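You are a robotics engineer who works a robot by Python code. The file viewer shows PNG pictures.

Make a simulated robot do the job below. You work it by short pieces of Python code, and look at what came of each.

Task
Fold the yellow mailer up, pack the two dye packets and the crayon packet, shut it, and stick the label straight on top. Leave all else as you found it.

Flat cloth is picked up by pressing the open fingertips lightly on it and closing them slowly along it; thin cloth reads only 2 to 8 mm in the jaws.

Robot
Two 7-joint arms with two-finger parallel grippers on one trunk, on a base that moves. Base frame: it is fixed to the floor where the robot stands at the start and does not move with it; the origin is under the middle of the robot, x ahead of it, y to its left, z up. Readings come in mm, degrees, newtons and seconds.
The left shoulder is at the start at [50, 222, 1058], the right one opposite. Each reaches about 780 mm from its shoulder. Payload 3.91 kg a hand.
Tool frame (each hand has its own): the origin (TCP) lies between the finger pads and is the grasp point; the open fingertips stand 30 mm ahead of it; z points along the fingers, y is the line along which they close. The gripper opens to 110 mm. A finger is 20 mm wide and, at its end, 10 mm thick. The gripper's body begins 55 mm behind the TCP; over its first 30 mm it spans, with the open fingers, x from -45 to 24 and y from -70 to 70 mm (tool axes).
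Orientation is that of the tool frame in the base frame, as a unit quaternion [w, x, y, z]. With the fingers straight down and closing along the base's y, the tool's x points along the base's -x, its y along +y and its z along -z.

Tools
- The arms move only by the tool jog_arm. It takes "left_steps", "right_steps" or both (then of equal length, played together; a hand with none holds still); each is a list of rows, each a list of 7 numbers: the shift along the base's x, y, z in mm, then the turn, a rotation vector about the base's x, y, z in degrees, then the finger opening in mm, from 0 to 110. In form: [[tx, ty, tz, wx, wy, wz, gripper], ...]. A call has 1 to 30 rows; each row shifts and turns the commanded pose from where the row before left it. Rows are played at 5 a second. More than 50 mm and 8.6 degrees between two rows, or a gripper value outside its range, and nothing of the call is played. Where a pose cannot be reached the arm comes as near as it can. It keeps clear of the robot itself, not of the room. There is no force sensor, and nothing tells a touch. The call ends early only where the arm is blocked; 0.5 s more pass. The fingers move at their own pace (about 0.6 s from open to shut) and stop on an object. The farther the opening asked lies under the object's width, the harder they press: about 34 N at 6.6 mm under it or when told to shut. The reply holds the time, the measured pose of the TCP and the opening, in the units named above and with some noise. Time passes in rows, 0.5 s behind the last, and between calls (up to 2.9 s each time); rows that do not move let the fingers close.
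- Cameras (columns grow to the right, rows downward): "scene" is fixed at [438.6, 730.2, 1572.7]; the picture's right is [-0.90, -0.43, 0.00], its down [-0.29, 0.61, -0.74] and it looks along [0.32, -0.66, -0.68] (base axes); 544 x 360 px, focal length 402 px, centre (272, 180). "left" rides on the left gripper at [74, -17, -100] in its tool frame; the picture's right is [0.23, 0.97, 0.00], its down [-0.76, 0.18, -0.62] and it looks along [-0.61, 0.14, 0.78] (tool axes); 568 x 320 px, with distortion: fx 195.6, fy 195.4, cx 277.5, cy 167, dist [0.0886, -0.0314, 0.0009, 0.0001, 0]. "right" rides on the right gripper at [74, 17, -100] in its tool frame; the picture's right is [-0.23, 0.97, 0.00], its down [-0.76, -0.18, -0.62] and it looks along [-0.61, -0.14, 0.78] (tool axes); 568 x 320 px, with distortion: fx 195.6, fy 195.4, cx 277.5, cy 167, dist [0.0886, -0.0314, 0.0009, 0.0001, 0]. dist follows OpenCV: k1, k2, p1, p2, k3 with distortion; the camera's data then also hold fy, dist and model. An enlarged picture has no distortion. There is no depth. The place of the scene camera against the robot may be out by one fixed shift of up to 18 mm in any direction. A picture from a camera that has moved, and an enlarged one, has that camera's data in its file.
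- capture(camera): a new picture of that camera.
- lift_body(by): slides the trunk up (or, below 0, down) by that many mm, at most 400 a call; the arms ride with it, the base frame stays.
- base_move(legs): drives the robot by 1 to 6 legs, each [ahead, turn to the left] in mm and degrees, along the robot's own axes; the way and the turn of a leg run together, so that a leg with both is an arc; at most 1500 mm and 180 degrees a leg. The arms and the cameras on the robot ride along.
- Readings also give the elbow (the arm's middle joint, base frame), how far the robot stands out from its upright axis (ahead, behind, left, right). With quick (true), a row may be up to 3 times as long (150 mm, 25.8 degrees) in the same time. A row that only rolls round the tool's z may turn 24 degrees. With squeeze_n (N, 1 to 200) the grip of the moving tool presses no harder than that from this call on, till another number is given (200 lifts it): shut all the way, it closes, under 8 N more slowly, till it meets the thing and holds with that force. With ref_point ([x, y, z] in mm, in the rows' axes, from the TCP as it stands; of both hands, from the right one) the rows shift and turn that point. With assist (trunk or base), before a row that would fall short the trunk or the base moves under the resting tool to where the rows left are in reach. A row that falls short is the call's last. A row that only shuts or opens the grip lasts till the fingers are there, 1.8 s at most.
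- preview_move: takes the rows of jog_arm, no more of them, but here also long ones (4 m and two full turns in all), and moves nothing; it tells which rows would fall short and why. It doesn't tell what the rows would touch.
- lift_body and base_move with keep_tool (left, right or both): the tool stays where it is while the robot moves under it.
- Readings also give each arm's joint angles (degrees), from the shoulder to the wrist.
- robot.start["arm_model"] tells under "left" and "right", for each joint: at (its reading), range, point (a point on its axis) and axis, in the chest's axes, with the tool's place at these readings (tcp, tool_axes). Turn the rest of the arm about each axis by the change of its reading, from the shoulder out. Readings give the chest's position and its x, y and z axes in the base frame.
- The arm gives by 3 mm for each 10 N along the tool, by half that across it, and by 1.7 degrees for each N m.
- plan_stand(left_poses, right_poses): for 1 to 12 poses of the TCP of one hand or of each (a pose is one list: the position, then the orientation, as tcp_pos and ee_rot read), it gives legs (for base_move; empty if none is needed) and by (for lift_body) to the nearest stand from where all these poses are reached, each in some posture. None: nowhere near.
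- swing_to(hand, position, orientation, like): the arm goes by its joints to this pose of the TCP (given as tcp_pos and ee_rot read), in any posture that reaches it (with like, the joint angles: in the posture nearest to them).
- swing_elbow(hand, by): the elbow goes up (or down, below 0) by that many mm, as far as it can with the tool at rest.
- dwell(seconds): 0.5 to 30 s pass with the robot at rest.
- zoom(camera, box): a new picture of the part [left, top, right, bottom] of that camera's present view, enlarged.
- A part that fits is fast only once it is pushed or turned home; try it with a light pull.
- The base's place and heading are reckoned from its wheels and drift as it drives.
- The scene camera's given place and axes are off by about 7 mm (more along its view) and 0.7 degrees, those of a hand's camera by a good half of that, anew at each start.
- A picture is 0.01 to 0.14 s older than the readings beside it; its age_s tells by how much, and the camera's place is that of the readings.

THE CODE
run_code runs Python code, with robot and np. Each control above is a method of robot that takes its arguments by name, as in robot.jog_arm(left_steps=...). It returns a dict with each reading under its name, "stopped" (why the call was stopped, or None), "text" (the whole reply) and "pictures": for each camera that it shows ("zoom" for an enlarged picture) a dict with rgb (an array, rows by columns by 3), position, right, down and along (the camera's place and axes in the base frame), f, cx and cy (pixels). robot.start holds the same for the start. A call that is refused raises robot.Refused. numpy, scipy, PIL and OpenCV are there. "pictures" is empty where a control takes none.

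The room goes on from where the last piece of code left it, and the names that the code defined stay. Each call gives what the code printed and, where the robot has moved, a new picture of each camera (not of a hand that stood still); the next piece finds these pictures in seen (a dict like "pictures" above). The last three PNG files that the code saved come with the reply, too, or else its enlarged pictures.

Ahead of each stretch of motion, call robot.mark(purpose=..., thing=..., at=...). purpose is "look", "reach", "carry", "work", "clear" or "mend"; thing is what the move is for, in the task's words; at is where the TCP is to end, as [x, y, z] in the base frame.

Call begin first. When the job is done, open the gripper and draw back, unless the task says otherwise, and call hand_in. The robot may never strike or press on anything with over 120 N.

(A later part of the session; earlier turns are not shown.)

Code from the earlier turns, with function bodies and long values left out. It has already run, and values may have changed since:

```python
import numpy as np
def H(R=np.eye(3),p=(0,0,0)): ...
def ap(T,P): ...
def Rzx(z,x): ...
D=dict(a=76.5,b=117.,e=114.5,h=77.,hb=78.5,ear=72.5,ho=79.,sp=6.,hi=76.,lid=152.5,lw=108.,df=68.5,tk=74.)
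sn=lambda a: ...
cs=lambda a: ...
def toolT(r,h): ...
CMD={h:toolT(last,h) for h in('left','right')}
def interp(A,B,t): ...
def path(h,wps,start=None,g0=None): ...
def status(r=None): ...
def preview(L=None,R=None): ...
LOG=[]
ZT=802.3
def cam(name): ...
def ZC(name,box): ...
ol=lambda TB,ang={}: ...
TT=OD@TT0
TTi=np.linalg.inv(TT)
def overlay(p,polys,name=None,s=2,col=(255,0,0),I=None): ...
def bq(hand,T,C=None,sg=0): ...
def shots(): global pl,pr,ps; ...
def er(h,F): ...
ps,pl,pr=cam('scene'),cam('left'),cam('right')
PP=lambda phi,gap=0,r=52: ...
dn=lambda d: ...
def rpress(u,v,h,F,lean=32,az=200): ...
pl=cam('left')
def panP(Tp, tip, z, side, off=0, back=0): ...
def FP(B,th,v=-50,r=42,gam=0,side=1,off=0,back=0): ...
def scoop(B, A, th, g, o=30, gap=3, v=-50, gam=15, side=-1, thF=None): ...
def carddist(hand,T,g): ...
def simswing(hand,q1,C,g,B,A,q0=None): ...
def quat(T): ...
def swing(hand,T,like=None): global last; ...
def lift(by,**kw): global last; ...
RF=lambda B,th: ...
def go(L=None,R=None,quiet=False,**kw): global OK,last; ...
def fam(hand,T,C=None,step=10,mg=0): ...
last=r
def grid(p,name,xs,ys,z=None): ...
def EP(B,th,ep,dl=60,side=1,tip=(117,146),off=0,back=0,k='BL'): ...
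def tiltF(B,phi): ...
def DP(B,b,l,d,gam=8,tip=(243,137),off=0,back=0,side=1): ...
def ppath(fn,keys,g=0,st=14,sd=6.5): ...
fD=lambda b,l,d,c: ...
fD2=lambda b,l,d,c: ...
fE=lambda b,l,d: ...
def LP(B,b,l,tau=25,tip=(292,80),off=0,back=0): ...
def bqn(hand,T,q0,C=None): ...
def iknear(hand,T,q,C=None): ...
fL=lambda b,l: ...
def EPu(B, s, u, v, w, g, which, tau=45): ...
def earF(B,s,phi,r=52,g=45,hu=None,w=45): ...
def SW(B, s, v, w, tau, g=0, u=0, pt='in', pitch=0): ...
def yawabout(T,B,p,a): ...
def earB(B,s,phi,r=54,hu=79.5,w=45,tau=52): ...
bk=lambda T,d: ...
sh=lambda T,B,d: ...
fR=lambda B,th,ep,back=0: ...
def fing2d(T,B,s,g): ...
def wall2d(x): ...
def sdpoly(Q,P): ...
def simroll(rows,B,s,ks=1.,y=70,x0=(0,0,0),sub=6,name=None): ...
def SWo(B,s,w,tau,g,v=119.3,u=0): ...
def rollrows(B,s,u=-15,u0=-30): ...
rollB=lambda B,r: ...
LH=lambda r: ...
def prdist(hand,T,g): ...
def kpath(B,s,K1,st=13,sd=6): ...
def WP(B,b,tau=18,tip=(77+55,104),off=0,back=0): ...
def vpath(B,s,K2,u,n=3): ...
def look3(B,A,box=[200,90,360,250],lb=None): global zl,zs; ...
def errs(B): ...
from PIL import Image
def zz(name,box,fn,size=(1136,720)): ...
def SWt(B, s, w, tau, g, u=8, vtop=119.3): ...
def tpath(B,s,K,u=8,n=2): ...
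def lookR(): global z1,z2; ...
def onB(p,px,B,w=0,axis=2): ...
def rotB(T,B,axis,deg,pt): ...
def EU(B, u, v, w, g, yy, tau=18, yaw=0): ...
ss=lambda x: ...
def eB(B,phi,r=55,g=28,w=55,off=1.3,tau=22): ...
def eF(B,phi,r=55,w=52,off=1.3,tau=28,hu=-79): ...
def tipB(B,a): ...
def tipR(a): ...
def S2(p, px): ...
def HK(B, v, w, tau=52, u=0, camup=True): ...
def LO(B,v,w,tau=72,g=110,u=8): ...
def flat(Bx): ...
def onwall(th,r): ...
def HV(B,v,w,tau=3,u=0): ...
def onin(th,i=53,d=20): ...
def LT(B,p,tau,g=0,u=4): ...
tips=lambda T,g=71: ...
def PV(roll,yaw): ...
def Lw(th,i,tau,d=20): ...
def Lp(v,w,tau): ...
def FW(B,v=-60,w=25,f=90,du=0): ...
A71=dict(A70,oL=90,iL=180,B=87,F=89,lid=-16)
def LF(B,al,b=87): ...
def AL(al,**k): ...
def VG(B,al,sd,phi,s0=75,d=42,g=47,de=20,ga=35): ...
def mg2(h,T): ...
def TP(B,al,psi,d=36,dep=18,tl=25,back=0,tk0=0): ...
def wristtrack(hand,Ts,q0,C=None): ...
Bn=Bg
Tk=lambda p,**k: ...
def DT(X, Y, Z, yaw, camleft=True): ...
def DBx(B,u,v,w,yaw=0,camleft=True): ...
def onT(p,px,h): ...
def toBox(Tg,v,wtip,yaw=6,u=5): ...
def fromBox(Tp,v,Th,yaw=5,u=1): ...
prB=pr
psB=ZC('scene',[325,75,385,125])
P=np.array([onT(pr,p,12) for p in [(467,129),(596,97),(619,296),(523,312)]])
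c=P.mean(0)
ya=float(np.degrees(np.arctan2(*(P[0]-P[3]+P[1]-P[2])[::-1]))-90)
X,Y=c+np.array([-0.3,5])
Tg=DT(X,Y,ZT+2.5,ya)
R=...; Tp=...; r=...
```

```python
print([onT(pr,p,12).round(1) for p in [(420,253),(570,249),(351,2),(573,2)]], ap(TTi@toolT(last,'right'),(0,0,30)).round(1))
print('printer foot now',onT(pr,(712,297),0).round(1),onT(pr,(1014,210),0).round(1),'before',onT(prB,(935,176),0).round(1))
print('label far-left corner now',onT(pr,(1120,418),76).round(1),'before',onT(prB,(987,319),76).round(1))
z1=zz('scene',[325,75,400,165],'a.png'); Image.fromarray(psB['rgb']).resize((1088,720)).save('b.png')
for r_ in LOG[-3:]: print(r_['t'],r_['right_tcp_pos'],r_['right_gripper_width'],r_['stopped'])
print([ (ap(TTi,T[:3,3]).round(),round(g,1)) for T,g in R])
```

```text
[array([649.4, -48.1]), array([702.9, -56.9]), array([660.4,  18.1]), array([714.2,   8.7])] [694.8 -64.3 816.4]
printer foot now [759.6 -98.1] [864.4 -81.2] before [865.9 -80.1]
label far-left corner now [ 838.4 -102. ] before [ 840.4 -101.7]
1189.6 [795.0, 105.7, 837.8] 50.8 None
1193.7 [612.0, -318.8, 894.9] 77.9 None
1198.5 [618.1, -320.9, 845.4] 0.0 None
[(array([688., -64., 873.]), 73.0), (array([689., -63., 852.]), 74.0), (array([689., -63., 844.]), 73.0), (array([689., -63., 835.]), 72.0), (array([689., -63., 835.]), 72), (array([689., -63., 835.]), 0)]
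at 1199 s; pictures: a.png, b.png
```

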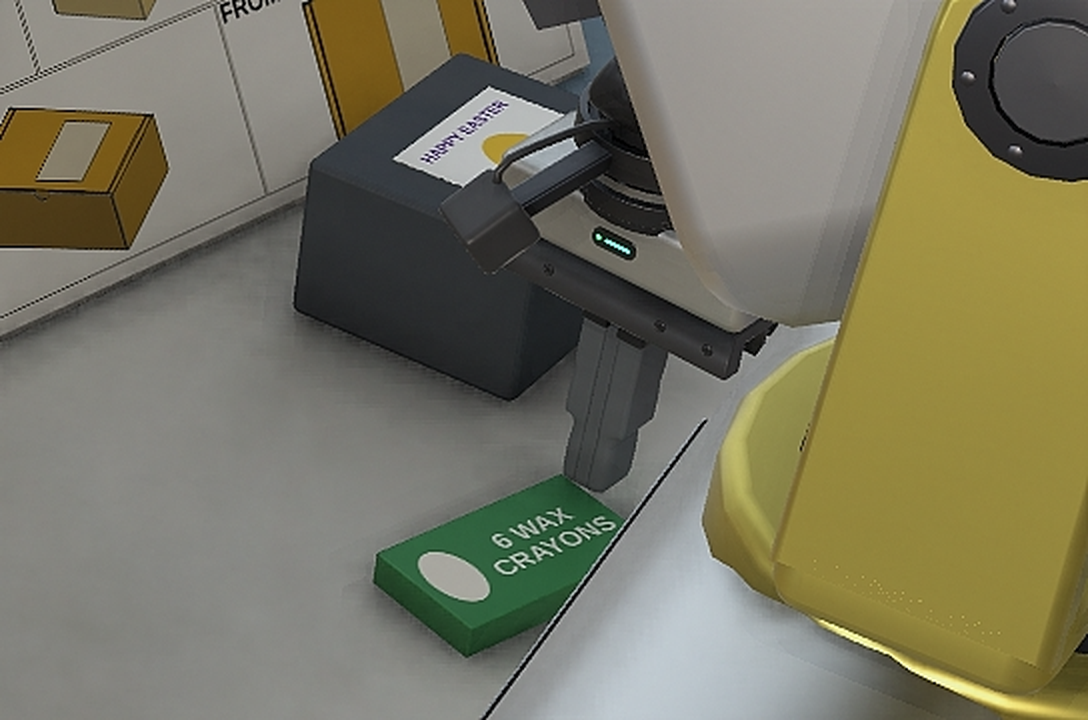

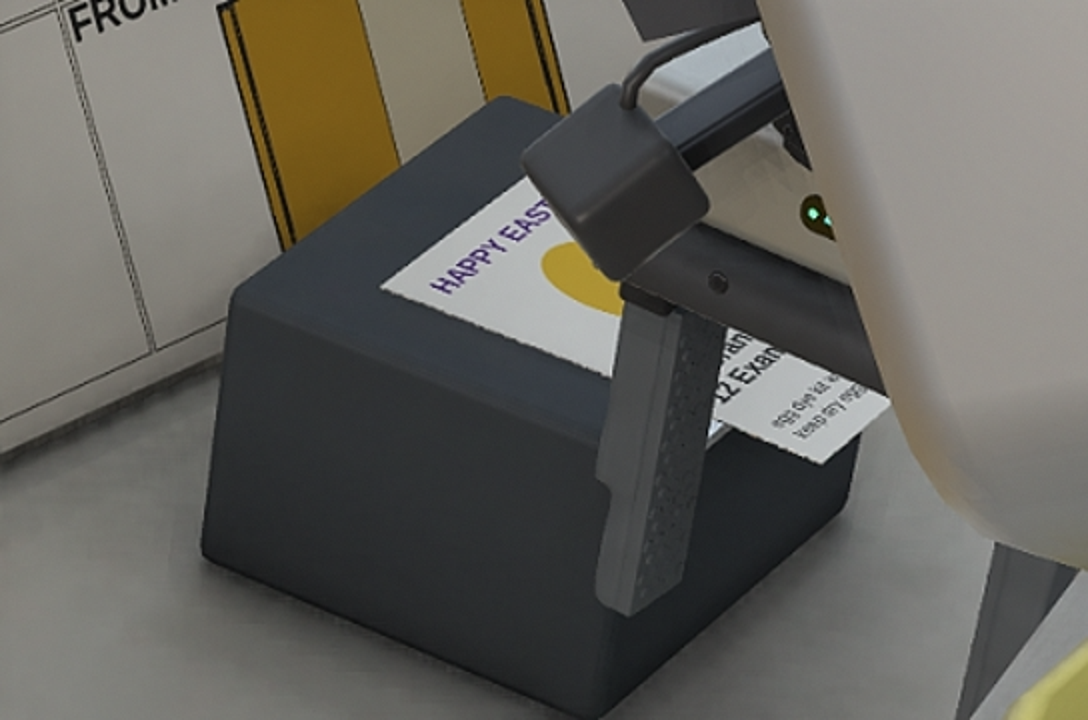

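```python
z1=zz('scene',[350,120,390,156],'a.png'); z2=zz('right',[235,100,315,150],'b.png'); z3=zz('left',[250,0,400,60],'c.png')
p=cam('right'); Rt=toolT(last,'right')[:3,:3]; print(np.array(p['position'])-Rt@np.array([74,17,-100]),last['right_tcp_pos'],CMD['right'][:3,3].round(1))
print(last['text'][:900])
```

```text
[ 617.6 -321.8  844.1] [618.1, -320.9, 845.4] [ 614.  -318.1  833.8]
t: 1198.5
left_tcp_pos: [885.5, 317.6, 1103.6]
left_ee_rot: [-0.131, -0.447, 0.728, -0.502]
left_gripper_width: 25.9
left_joint angles: [90.6, 55.6, -95.3, 113.5, 106.6, -24.4, 115.5]
left_elbow: [695.5, 731.2, 1215.3]
right_tcp_pos: [618.1, -320.9, 845.4]
right_ee_rot: [0.009, 0.821, 0.571, 0.006]
right_gripper_width: 0.0
right_joint angles: [51.5, 91.6, -90.1, 80.8, 98.5, -51.0, 89.8]
right_elbow: [404.2, -221.1, 1208.9]
right joints allow a turn about the tool's z of: [80.0, -260.0]
trunk travel left (down, up): [-457.0, 25.0]
robot x, y, heading: [404.3, 305.1, -6.8]
stands out: [508.0, 293.0, 521.0, 641.0]
chest position: [409.2, 304.1, 1214.5]
chest axes: [[0.9931, -0.1177, 0.0007], [0.1177, 0.993, -0.0019], [-0.0005, 0.0019, 1.0]]
at 1199 s; pictures: a.png, b.png, c.png
```

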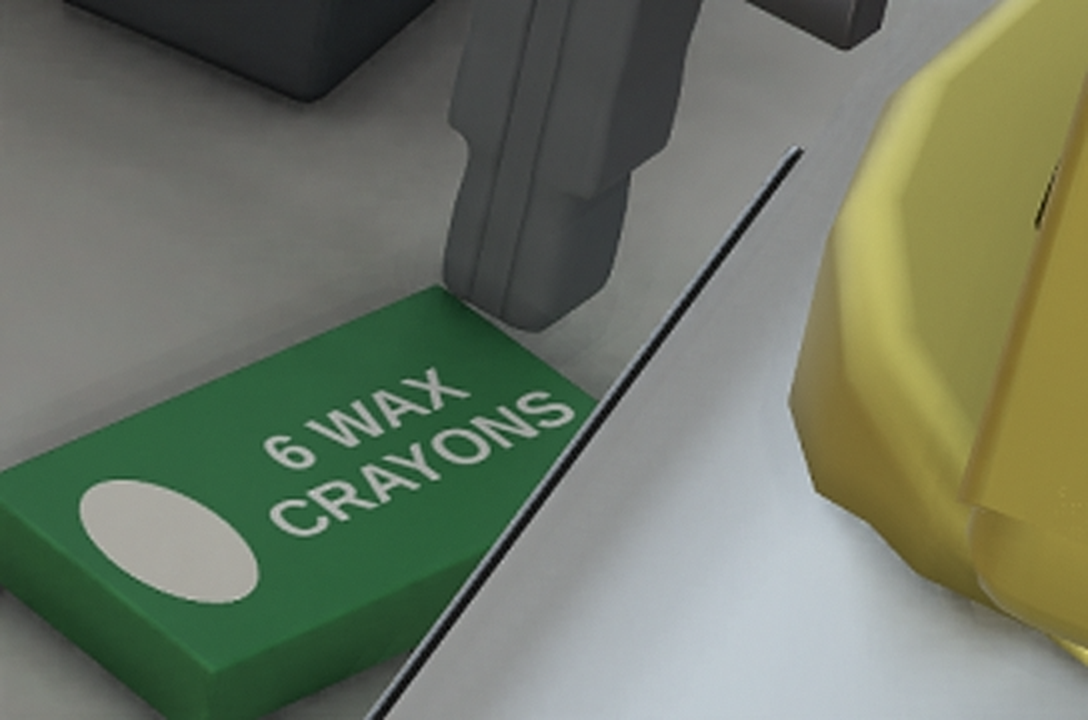

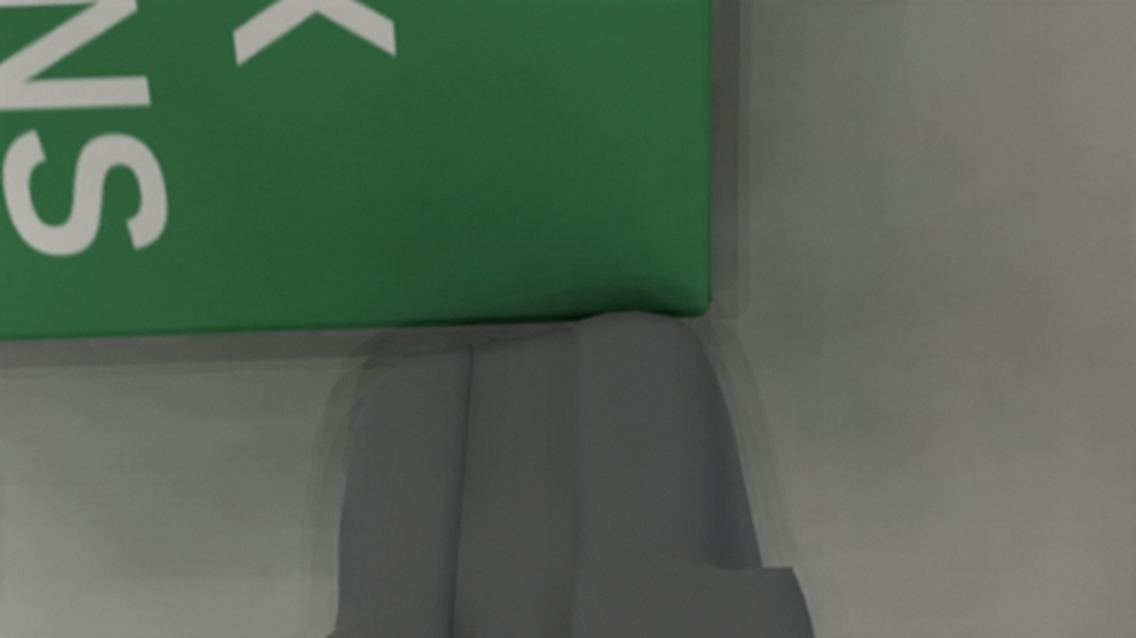

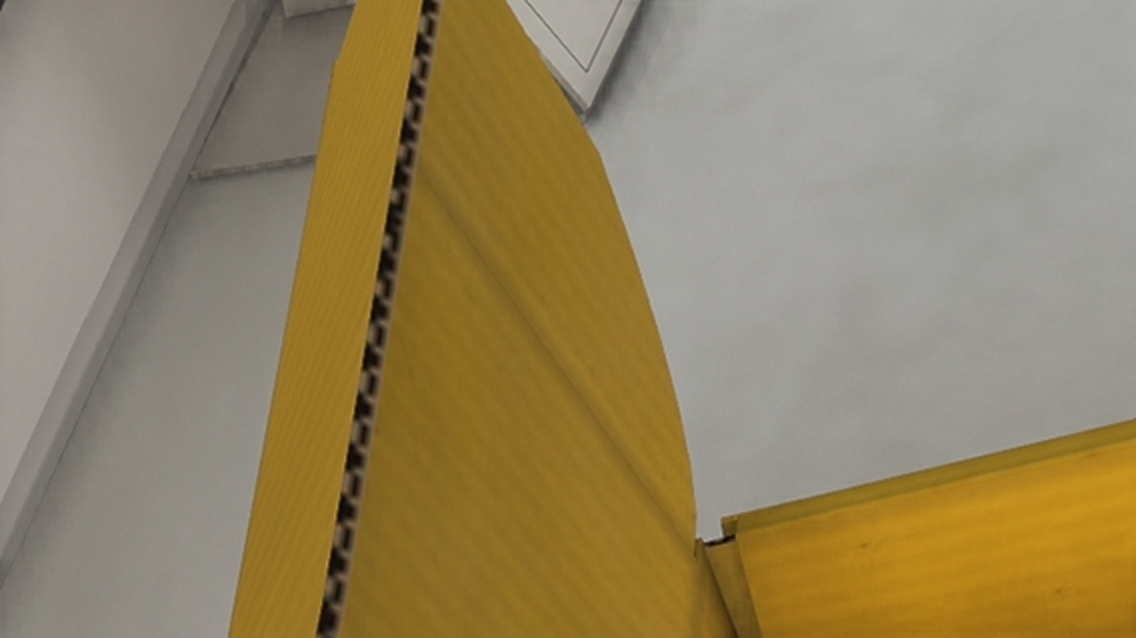

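```python
X,Y,ya=684.1,-6.0,-9.5; Tg=DT(X,Y,ZT+2.5,ya); Tn=toolT(last,'right')
robot.mark(purpose='mend',thing='crayon packet',at=[float(x) for x in Tg[:3,3]])
Tu=sh(Tn,TT,[0,0,18]); Th=DT(X,Y,ZT+34,ya)
R=[(interp(CMD['right'],Tn,0.7),0),(Tu,0),(interp(Tu,Th,0.4),76),(interp(Tu,Th,0.8),76),(Th,76),(Th,76)]
r=go(None,R); shots()
P=np.array([onT(pr,p,13) for p in [(0,0)]])
```

```text
left tcp [ 886.4  316.  1104.1] err [1.  1.  1.6] rot err [-0.   0.1  0.2] grip 25.9 q [90.6, 55.6, -95.3, 113.5, 106.6, -24.4, 115.5]
right tcp [ 631.2 -263.6  865.5] err [ 0.3 -0.4  0.2] rot err [-0.1  0.2 -0.1] grip 76.2 q [52.0, 94.3, -86.0, 95.4, 89.4, -56.2, 116.6]
t 1199.9 chest [408.1, 301.5, 1215.4] stopped None
at 1200 s; pictures: scene, right, s.png, l.png, r.png
```

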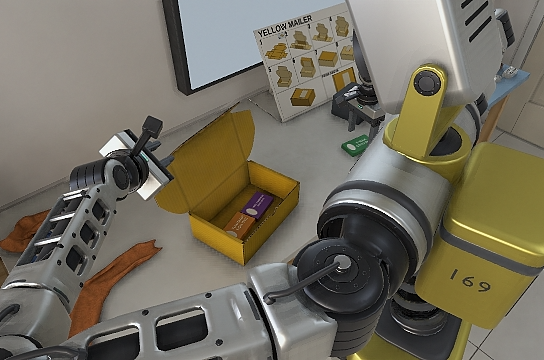

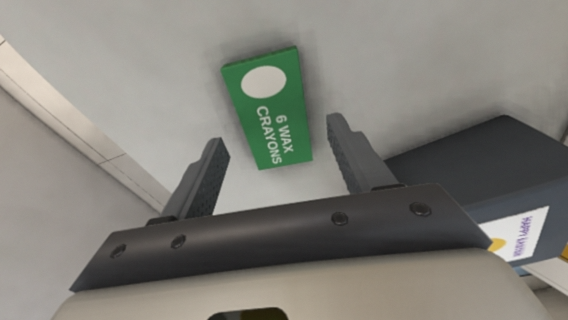

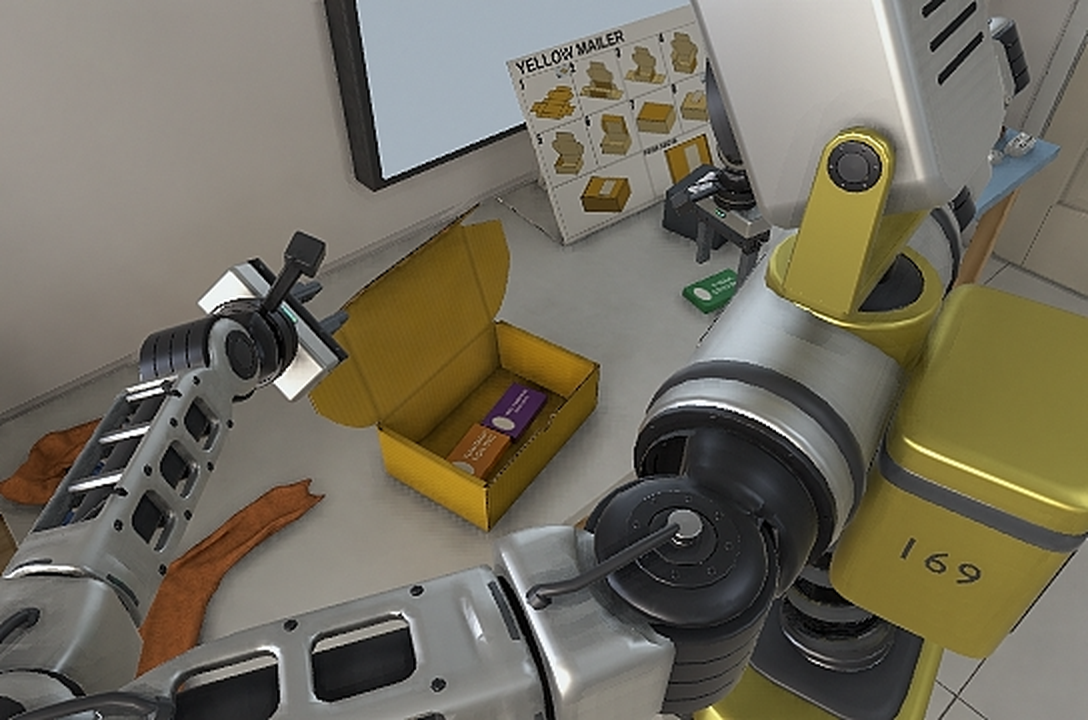

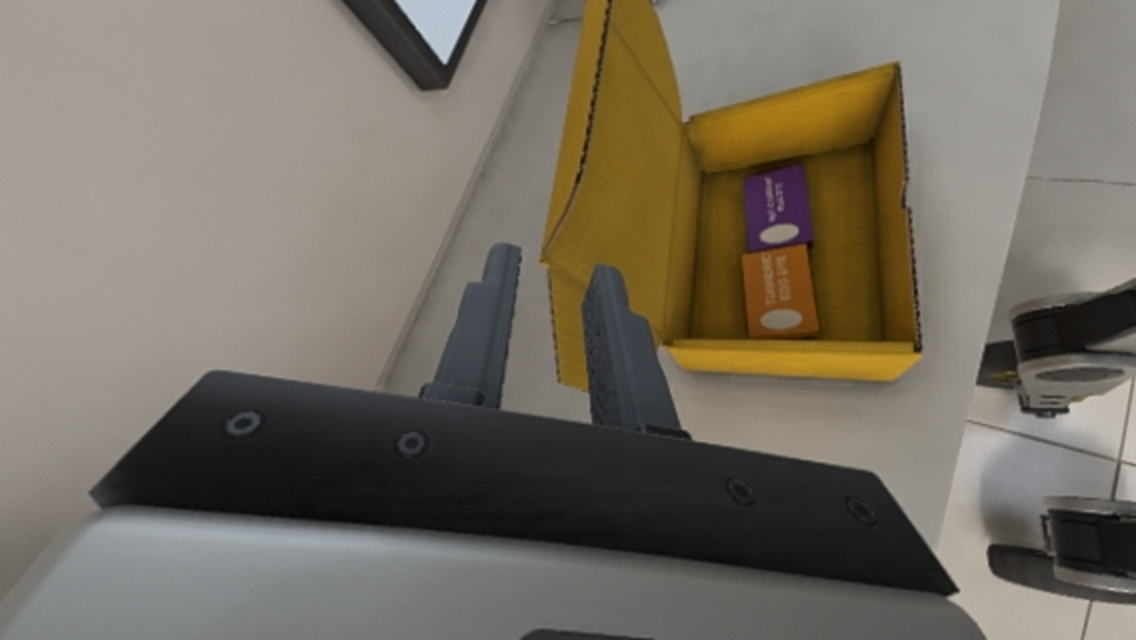

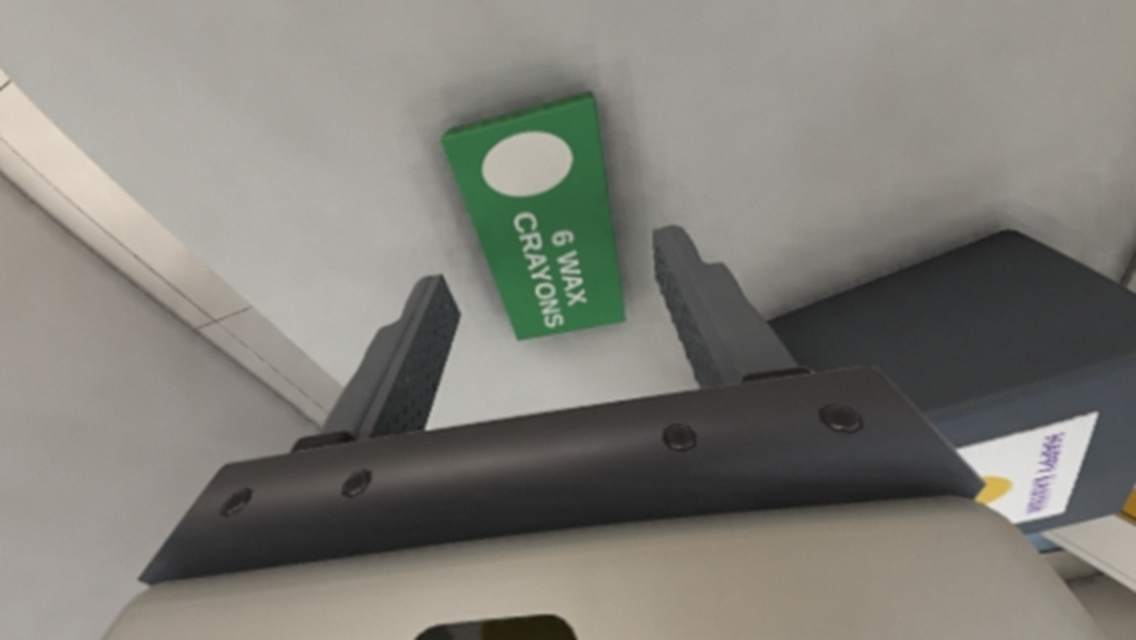

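```python
prC=pr
P=np.array([onT(pr,p,13) for p in [(442,139),(594,97),(625,321),(518,340)]]); c=P.mean(0); ya=float(np.degrees(np.arctan2(*(P[0]-P[3]+P[1]-P[2])[::-1]))-90); print(c,ya,np.linalg.norm(P-np.roll(P,1,0),axis=1).round(1))
X,Y=c; Tg=DT(X,Y,ZT+2.5,ya)
robot.mark(purpose='reach',thing='crayon packet',at=[float(x) for x in Tg[:3,3]])
r=go(None,path('right',[(Tg,76,11)]),quiet=True); e_=er('right',TT); print(e_)
if abs(e_[0][2])<2.5:
    r=go(None,[(Tg,0)],quiet=True); print(er('right',TT))
    if 51<r['right_gripper_width']<59:
        Tp=DBx(Bn,1,0,18.2,5)
        R=path('right',[(sh(Tg,TT,[0,0,15]),0,15),(sh(Tg,TT,[-8,40,65]),0,38),(DBx(Bn,-14,-200,108,0),0,48),(DBx(Bn,1,-18,98,7),0,42),(DBx(Bn,1,0,50,5),0,30),(DBx(Bn,1,0,27,5),0,18),(Tp,0,10)],start=Tg,g0=0)
        preview(None,R); robot.mark(purpose='carry',thing='crayon packet',at=[float(x) for x in Tp[:3,3]])
        r=go(None,R)
shots(); z1=zz('scene',[160,130,320,280],'s.png')
```

```text
[685.3  -5.1] -9.394923191491756 [93.8 53.5 94.5 53.8]
(array([ 2.1, -1. ,  1.8]), array([-0. ,  0.2, -0.1]), 76.2)
(array([ 2.3, -1.3,  2. ]), array([-0. ,  0.2, -0.1]), 54.2)
preview 18 rows: every row is in reach
left tcp [ 886.2  316.  1103.9] err [0.8 1.  1.4] rot err [-0.1  0.1  0.2] grip 25.9 q [90.4, 55.6, -95.4, 113.4, 106.5, -24.2, 115.4]
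right tcp [798.8 149.7 853.1] err [-0.6 -0.4  2.3] rot err [-0.  -0.2  0.2] grip 54.4 q [61.3, 31.8, -86.7, 98.7, 63.8, -82.0, 153.4]
t 1206.8 chest [409.6, 301.5, 1216.1] stopped None
at 1207 s; pictures: scene, right, l.png, r.png, s.png
```

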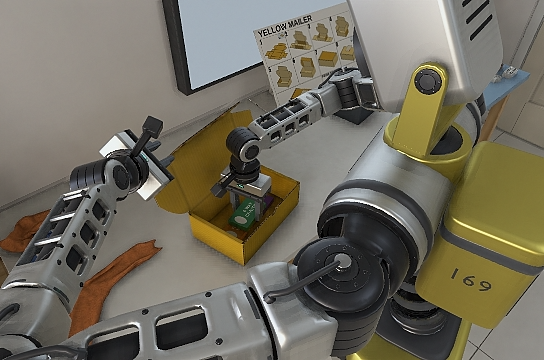

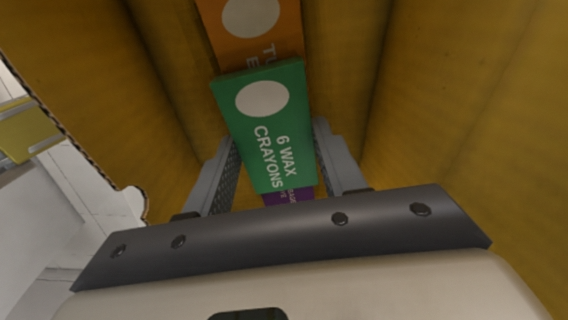

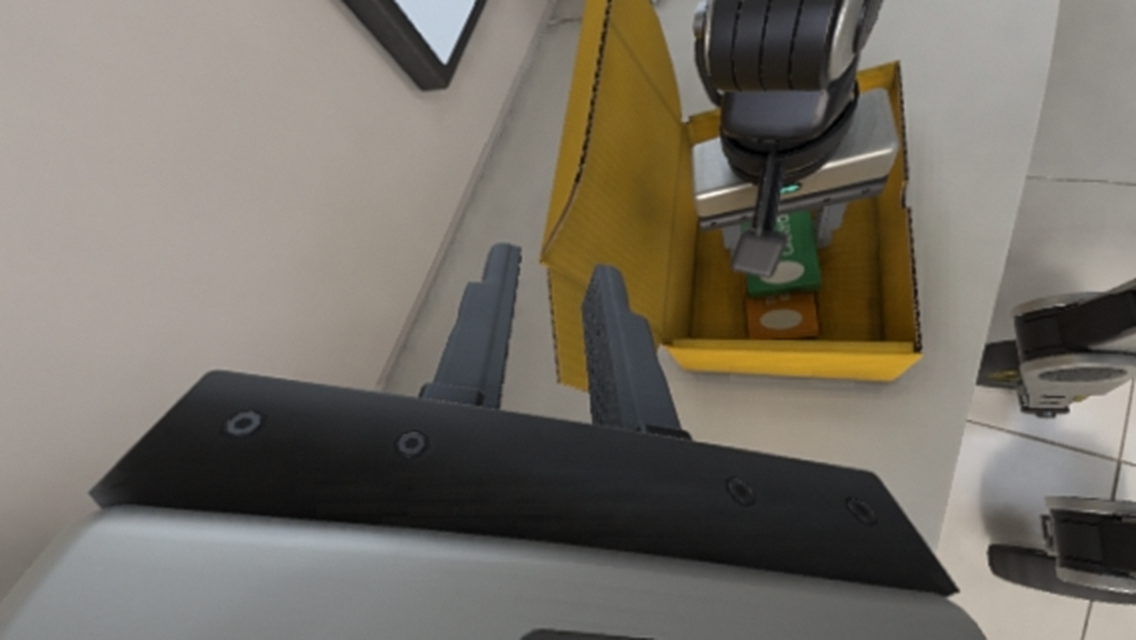

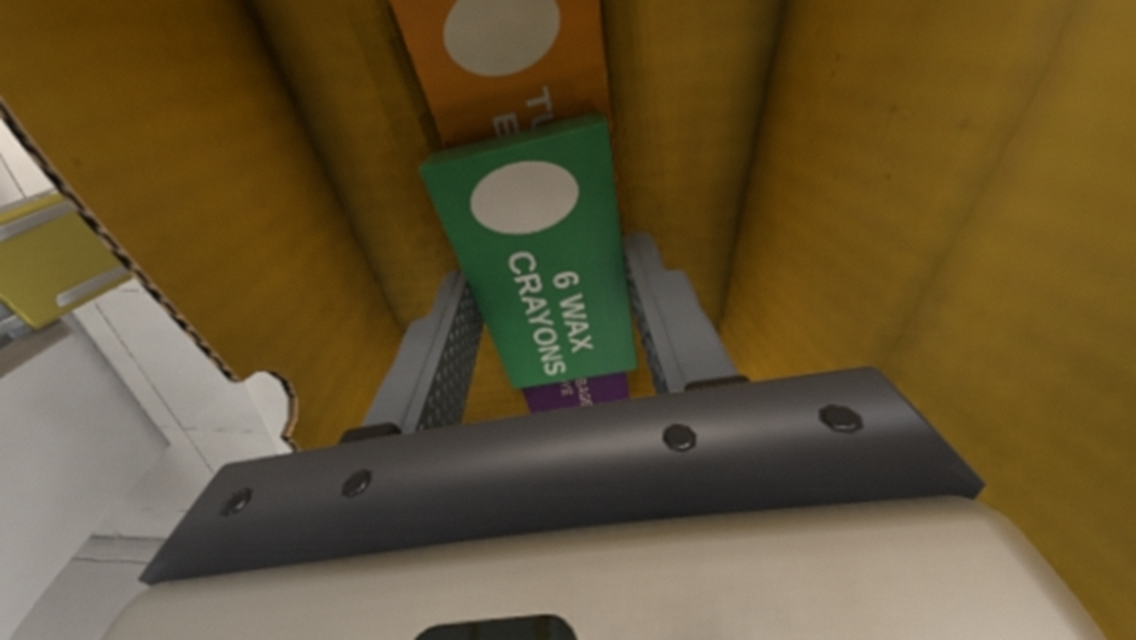

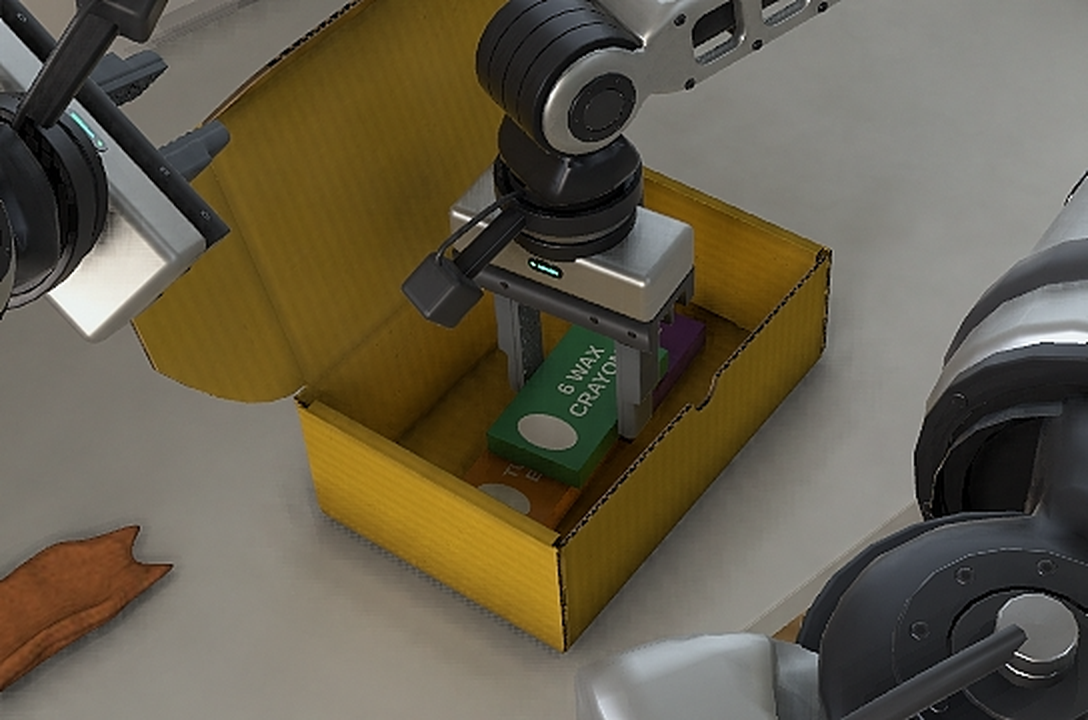

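```python
import time,inspect
shots()
```

```text
at 1207 s; pictures: s.png, l.png, r.png
```

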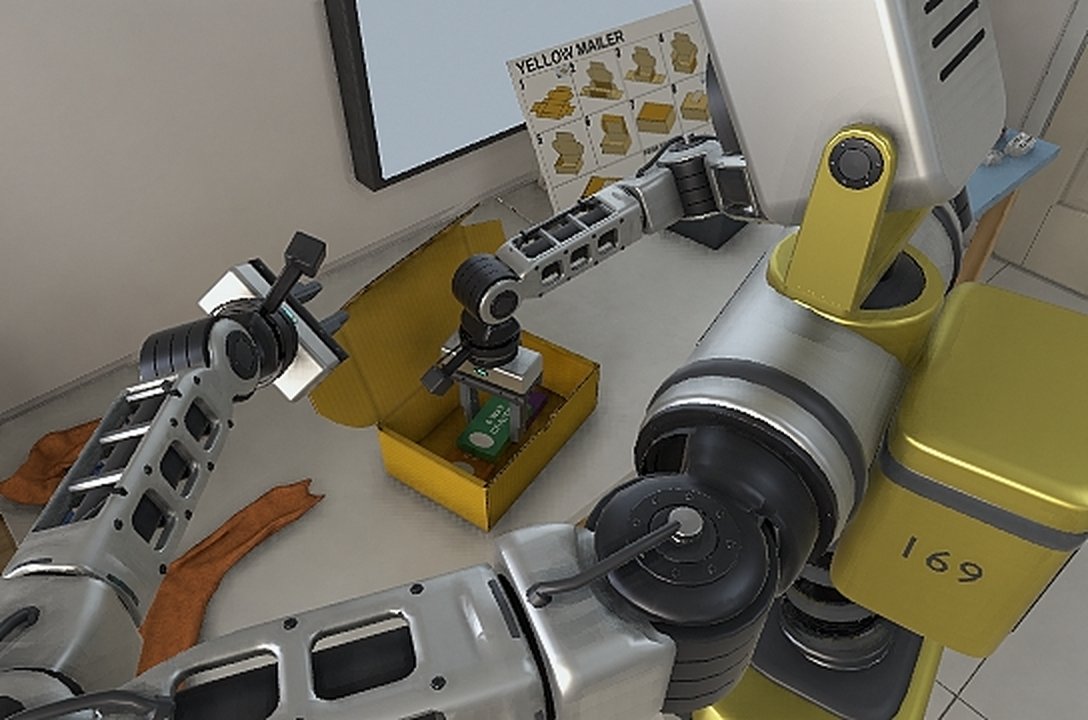

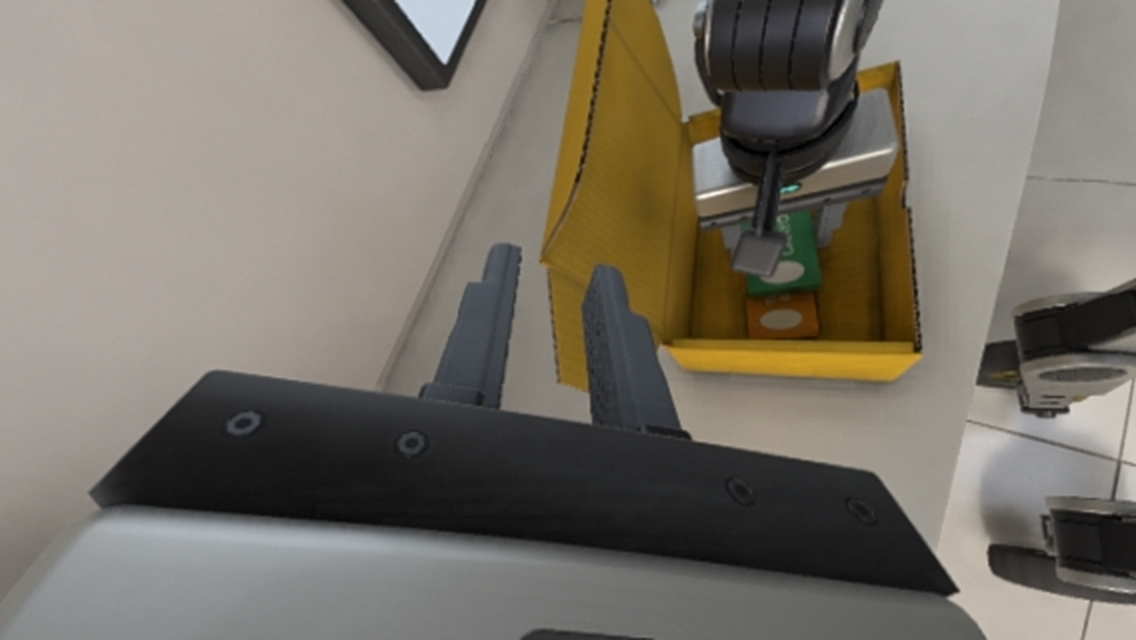

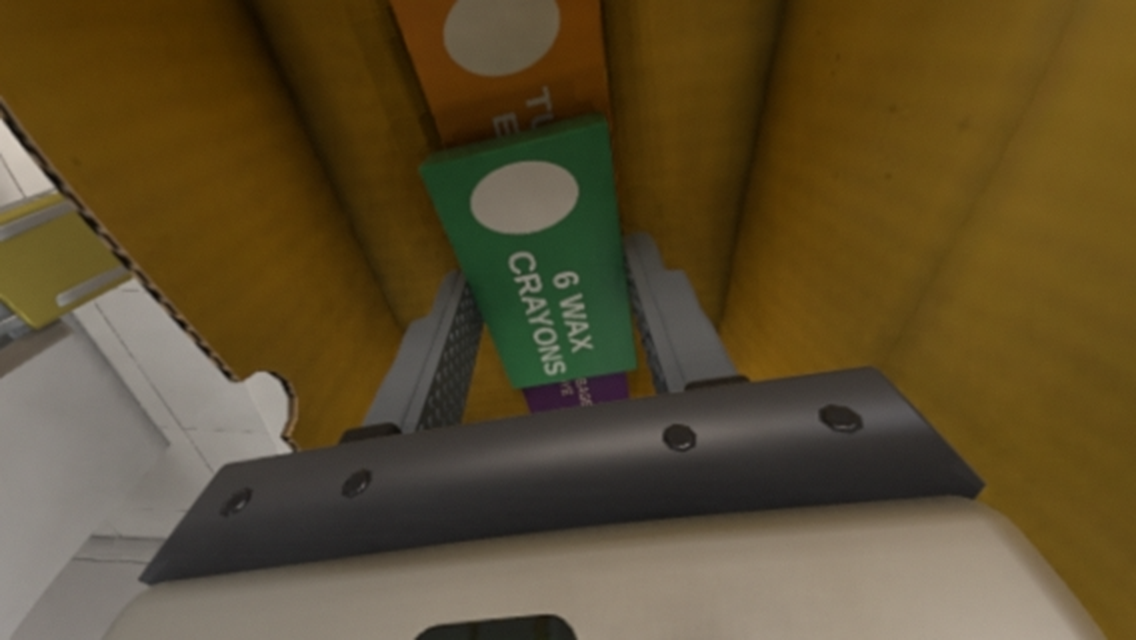

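```python
print(D); print(A71)
zz('scene',[250,10,360,100],'z.png')
```

```text
{'a': 77.0, 'b': 117.5, 'e': 115.0, 'h': 77.5, 'hb': 78.5, 'ear': 72.5, 'ho': 79.5, 'sp': 6.0, 'hi': 77.0, 'lid': 149.5, 'lw': 108.5, 'df': 68.5, 'tk': 70.0}
{'F': 89, 'B': 87, 'lid': -16, 'dL': 3.3, 'dR': -0.7, 'tk': 0, 'eFR': 90, 'eBR': 90, 'eFL': 90, 'oR': 90, 'iR': 180, 'eBL': 90, 'oL': 90, 'iL': 180}
at 1207 s; pictures: z.png
```

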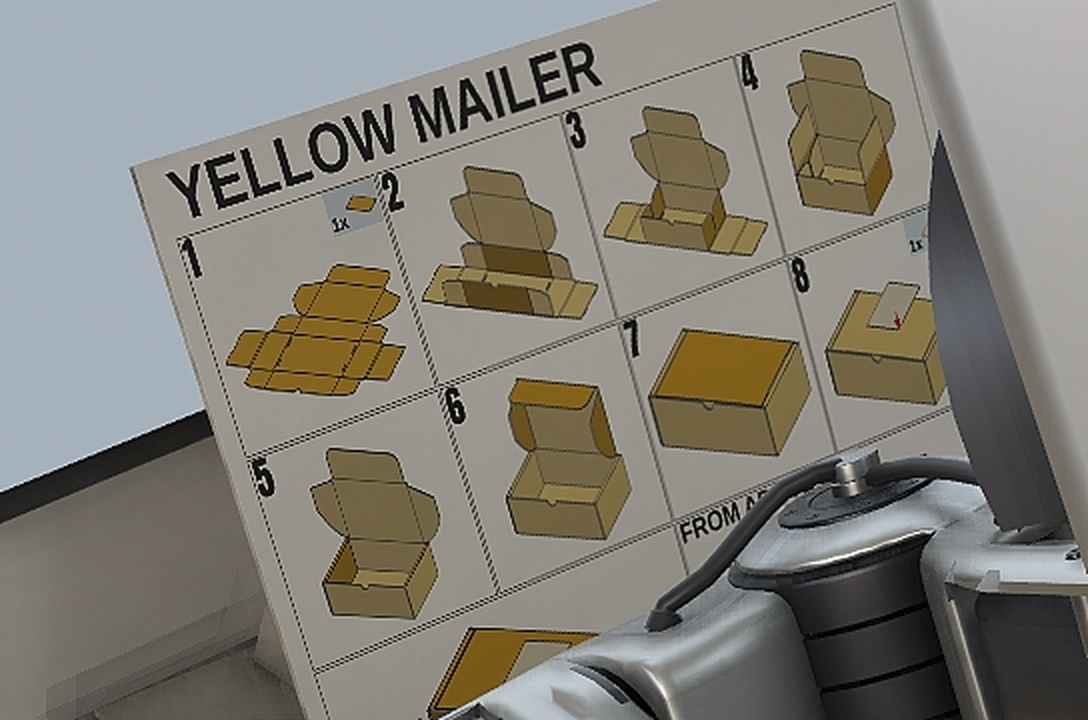

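```python
def VG2(B,al,sd,phi,de,ga=25,s0=76,g=42,off=0,back=0):
    f=np.array([-sn(ga),-sd*cs(ga)*cs(de),cs(ga)*sn(de)]); c=np.array([0,sd*sn(de),cs(de)]); x=np.cross(c,f); x*=np.sign(x[0])
    n=np.array([0,sd*sn(phi),-cs(phi)]); t=np.array([0,sd*cs(phi),sn(phi)]); O=np.array([155.5+s0,sd*108.5,0])+1.3*n
    if phi<-de: P=O+68.5*t+24*np.array([0,-sd*cs(de),sn(de)])
    else: P=O+44.5*t+n*10*max(0,-cs(phi+de))
    return LF(B,al)@H(Rzx(f,x),P-c*(g/2+10+off)-x*10-f*(30+back))
A0=AL(-18,tk=64)
overlay(ps,ol(Bn,A0),'s.png');overlay(pl,ol(Bn,A0),'l.png')
for ga in(15,25,35):
  print('ga',ga)
  for al,phi,de,bk_ in[(-18,0,-45,50),(-18,0,-45,0),(-10,45,-45,0),(-8,70,-20,0),(-5,98,10,0),(20,98,10,0),(40,98,10,0),(60,92,10,0)]:
    o=[]
    for h,sd in(('left',1),('right',-1)):
        T=VG2(Bn,al,sd,phi,de,ga,back=bk_); o.append((bq(h,T,sg=-1),bq(h,T,sg=1)))
    print(al,phi,de,'L',o[0],'\n         R',o[1])
status()
```

```text
ga 15
-18 0 -45 L ((36, [81, 57, -110, 107, 27, -4, -116]), (36, [66, 59, -91, 107, -113, 10, 18])) 
         R ((35, [17, 68, -27, 88, 128, -43, 121]), (33, [84, 76, -114, 88, -6, 33, -89]))
-18 0 -45 L ((27, [85, 45, -119, 98, -49, -7, -33]), (24, [85, 45, -119, 98, 131, 7, 147])) 
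         R ((26, [39, 67, -56, 84, 138, -34, 116]), (43, [73, 69, -104, 84, -7, 29, -88]))
-10 45 -45 L ((25, [84, 49, -121, 114, -38, -23, -55]), (28, [23, 44, -46, 114, -135, 28, 10])) 
         R ((40, [0, 65, -16, 102, 123, -31, 118]), (42, [66, 79, -100, 102, 9, 20, -113]))
-8 70 -20 L ((27, [51, 48, -75, 96, 137, -25, 107]), (27, [82, 45, -119, 96, 31, 22, -132])) 
         R ((31, [21, 56, -27, 81, 132, -63, 99]), (44, [70, 67, -102, 81, -2, 52, -109]))
-5 98 10 L ((25, [54, 28, -67, 64, 138, -68, 90]), (34, [77, 28, -112, 64, 2, 61, -112])) 
         R ((21, [53, 43, -61, 49, 143, -94, 78]), (26, [75, 44, -113, 49, -1, 88, -118]))
20 98 10 L ((33, [47, 36, -65, 82, 130, -54, 74]), (32, [79, 36, -114, 82, 3, 43, -139])) 
         R ((30, [34, 49, -38, 70, 131, -84, 63]), (28, [79, 55, -116, 70, -2, 71, -143]))
40 98 10 L ((25, [49, 42, -76, 91, 138, -38, 49]), (30, [59, 43, -90, 91, -27, 34, -141])) 
         R ((25, [29, 57, -44, 80, 139, -71, 39]), (25, [38, 61, -60, 80, -32, 67, -146]))
60 92 10 L ((37, [34, 42, -63, 95, 127, -35, 32]), (30, [26, 38, -51, 95, -65, 41, -142])) 
         R ((32, [13, 52, -26, 83, 132, -69, 20]), (22, [8, 27, 8, 83, -80, 93, -148]))
ga 25
-18 0 -45 L ((18, [21, -4, 9, 106, 38, -95, 147]), (38, [87, 55, -109, 106, -95, 16, 12])) 
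         R ((27, [67, 76, -84, 88, 137, -40, 125]), (30, [93, 74, -117, 88, -29, 36, -65]))
-18 0 -45 L ((21, [21, 0, 0, 97, 40, -82, 150]), (28, [89, 44, -118, 97, -99, 8, 21])) 
         R ((30, [62, 68, -82, 84, 133, -36, 127]), (41, [80, 68, -106, 84, -31, 32, -63]))
-10 45 -45 L ((26, [89, 48, -121, 115, 3, -18, -89]), (27, [51, 52, -73, 115, -137, 30, 31])) 
         R ((36, [38, 78, -60, 104, 128, -25, 126]), (40, [78, 79, -106, 104, -31, 19, -70]))
-8 70 -20 L ((38, [66, 48, -90, 98, 126, -24, 126]), (28, [87, 44, -119, 98, -3, 16, -94])) 
         R ((24, [42, 66, -58, 85, 139, -55, 101]), (42, [77, 68, -105, 85, -17, 49, -94]))
-5 98 10 L ((27, [62, 30, -77, 69, 137, -63, 96]), (35, [81, 29, -112, 69, -10, 55, -102])) 
         R ((24, [54, 46, -59, 57, 133, -90, 84]), (32, [81, 47, -115, 57, -10, 81, -113]))
20 98 10 L ((27, [66, 41, -89, 90, 136, -38, 78]), (32, [83, 38, -115, 90, -11, 32, -124])) 
         R ((25, [47, 60, -62, 81, 138, -68, 63]), (27, [86, 60, -119, 81, -10, 60, -136]))
40 98 10 L ((35, [60, 46, -90, 101, 128, -23, 64]), (39, [71, 45, -104, 101, -29, 18, -133])) 
         R ((25, [31, 65, -51, 91, 138, -56, 43]), (27, [47, 69, -73, 91, -31, 51, -145]))
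60 92 10 L ((28, [74, 44, -118, 104, -123, -14, -58]), (28, [74, 44, -118, 104, 57, 14, 122])) 
         R ((29, [7, 61, -28, 94, 134, -51, 21]), (25, [-1, 40, -1, 94, -72, 70, -146]))
ga 35
-18 0 -45 L ((14, [28, 2, 1, 101, 38, -101, 156]), (25, [101, 48, -121, 101, -75, 23, 3])) 
         R ((28, [97, 70, -116, 86, 135, -44, 133]), (31, [97, 70, -116, 86, -45, 44, -47]))
-18 0 -45 L ((19, [27, -2, -1, 94, 34, -93, 153]), (30, [92, 41, -116, 94, -81, 22, 6])) 
         R ((32, [84, 65, -106, 83, 132, -40, 134]), (41, [84, 65, -106, 83, -48, 40, -46]))
-10 45 -45 L ((28, [93, 46, -118, 113, 46, -22, -126]), (28, [93, 46, -118, 113, -134, 22, 54])) 
         R ((31, [86, 77, -109, 104, 121, -27, 140]), (38, [86, 77, -109, 104, -59, 27, -40]))
-8 70 -20 L ((26, [91, 43, -117, 99, 137, -20, 128]), (30, [91, 43, -117, 99, -43, 20, -52])) 
         R ((28, [64, 68, -81, 88, 136, -53, 108]), (41, [83, 68, -106, 88, -33, 49, -79]))
-5 98 10 L ((29, [72, 31, -88, 73, 134, -60, 103]), (25, [91, 26, -122, 73, -10, 51, -97])) 
         R ((30, [63, 50, -71, 64, 132, -84, 88]), (31, [87, 49, -115, 64, -20, 75, -105]))
20 98 10 L ((38, [78, 41, -102, 97, 126, -30, 95]), (32, [87, 39, -114, 97, -37, 24, -97])) 
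         R ((29, [60, 66, -79, 90, 135, -57, 70]), (24, [93, 63, -122, 90, -22, 49, -125]))
40 98 10 L ((29, [83, 43, -117, 109, 92, -4, 113]), (29, [83, 43, -117, 109, -88, 4, -67])) 
         R ((28, [42, 73, -66, 101, 135, -40, 49]), (30, [69, 74, -98, 101, -31, 35, -141]))
60 92 10 L ((28, [75, 45, -119, 113, -49, -15, -131]), (28, [75, 45, -119, 113, 131, 15, 49])) 
         R ((28, [4, 69, -32, 104, 136, -33, 22]), (28, [-8, 54, -9, 104, -67, 46, -144]))
left tcp [ 886.2  316.  1103.9] err [0.8 1.  1.4] rot err [-0.1  0.1  0.2] grip 25.9 q [90.4, 55.6, -95.4, 113.4, 106.5, -24.2, 115.4]
right tcp [798.8 149.7 853.1] err [-0.6 -0.4  2.3] rot err [-0.  -0.2  0.2] grip 54.4 q [61.3, 31.8, -86.7, 98.7, 63.8, -82.0, 153.4]
t 1206.8 chest [409.6, 301.5, 1216.1] stopped None
at 1207 s; pictures: s.png, l.png
```

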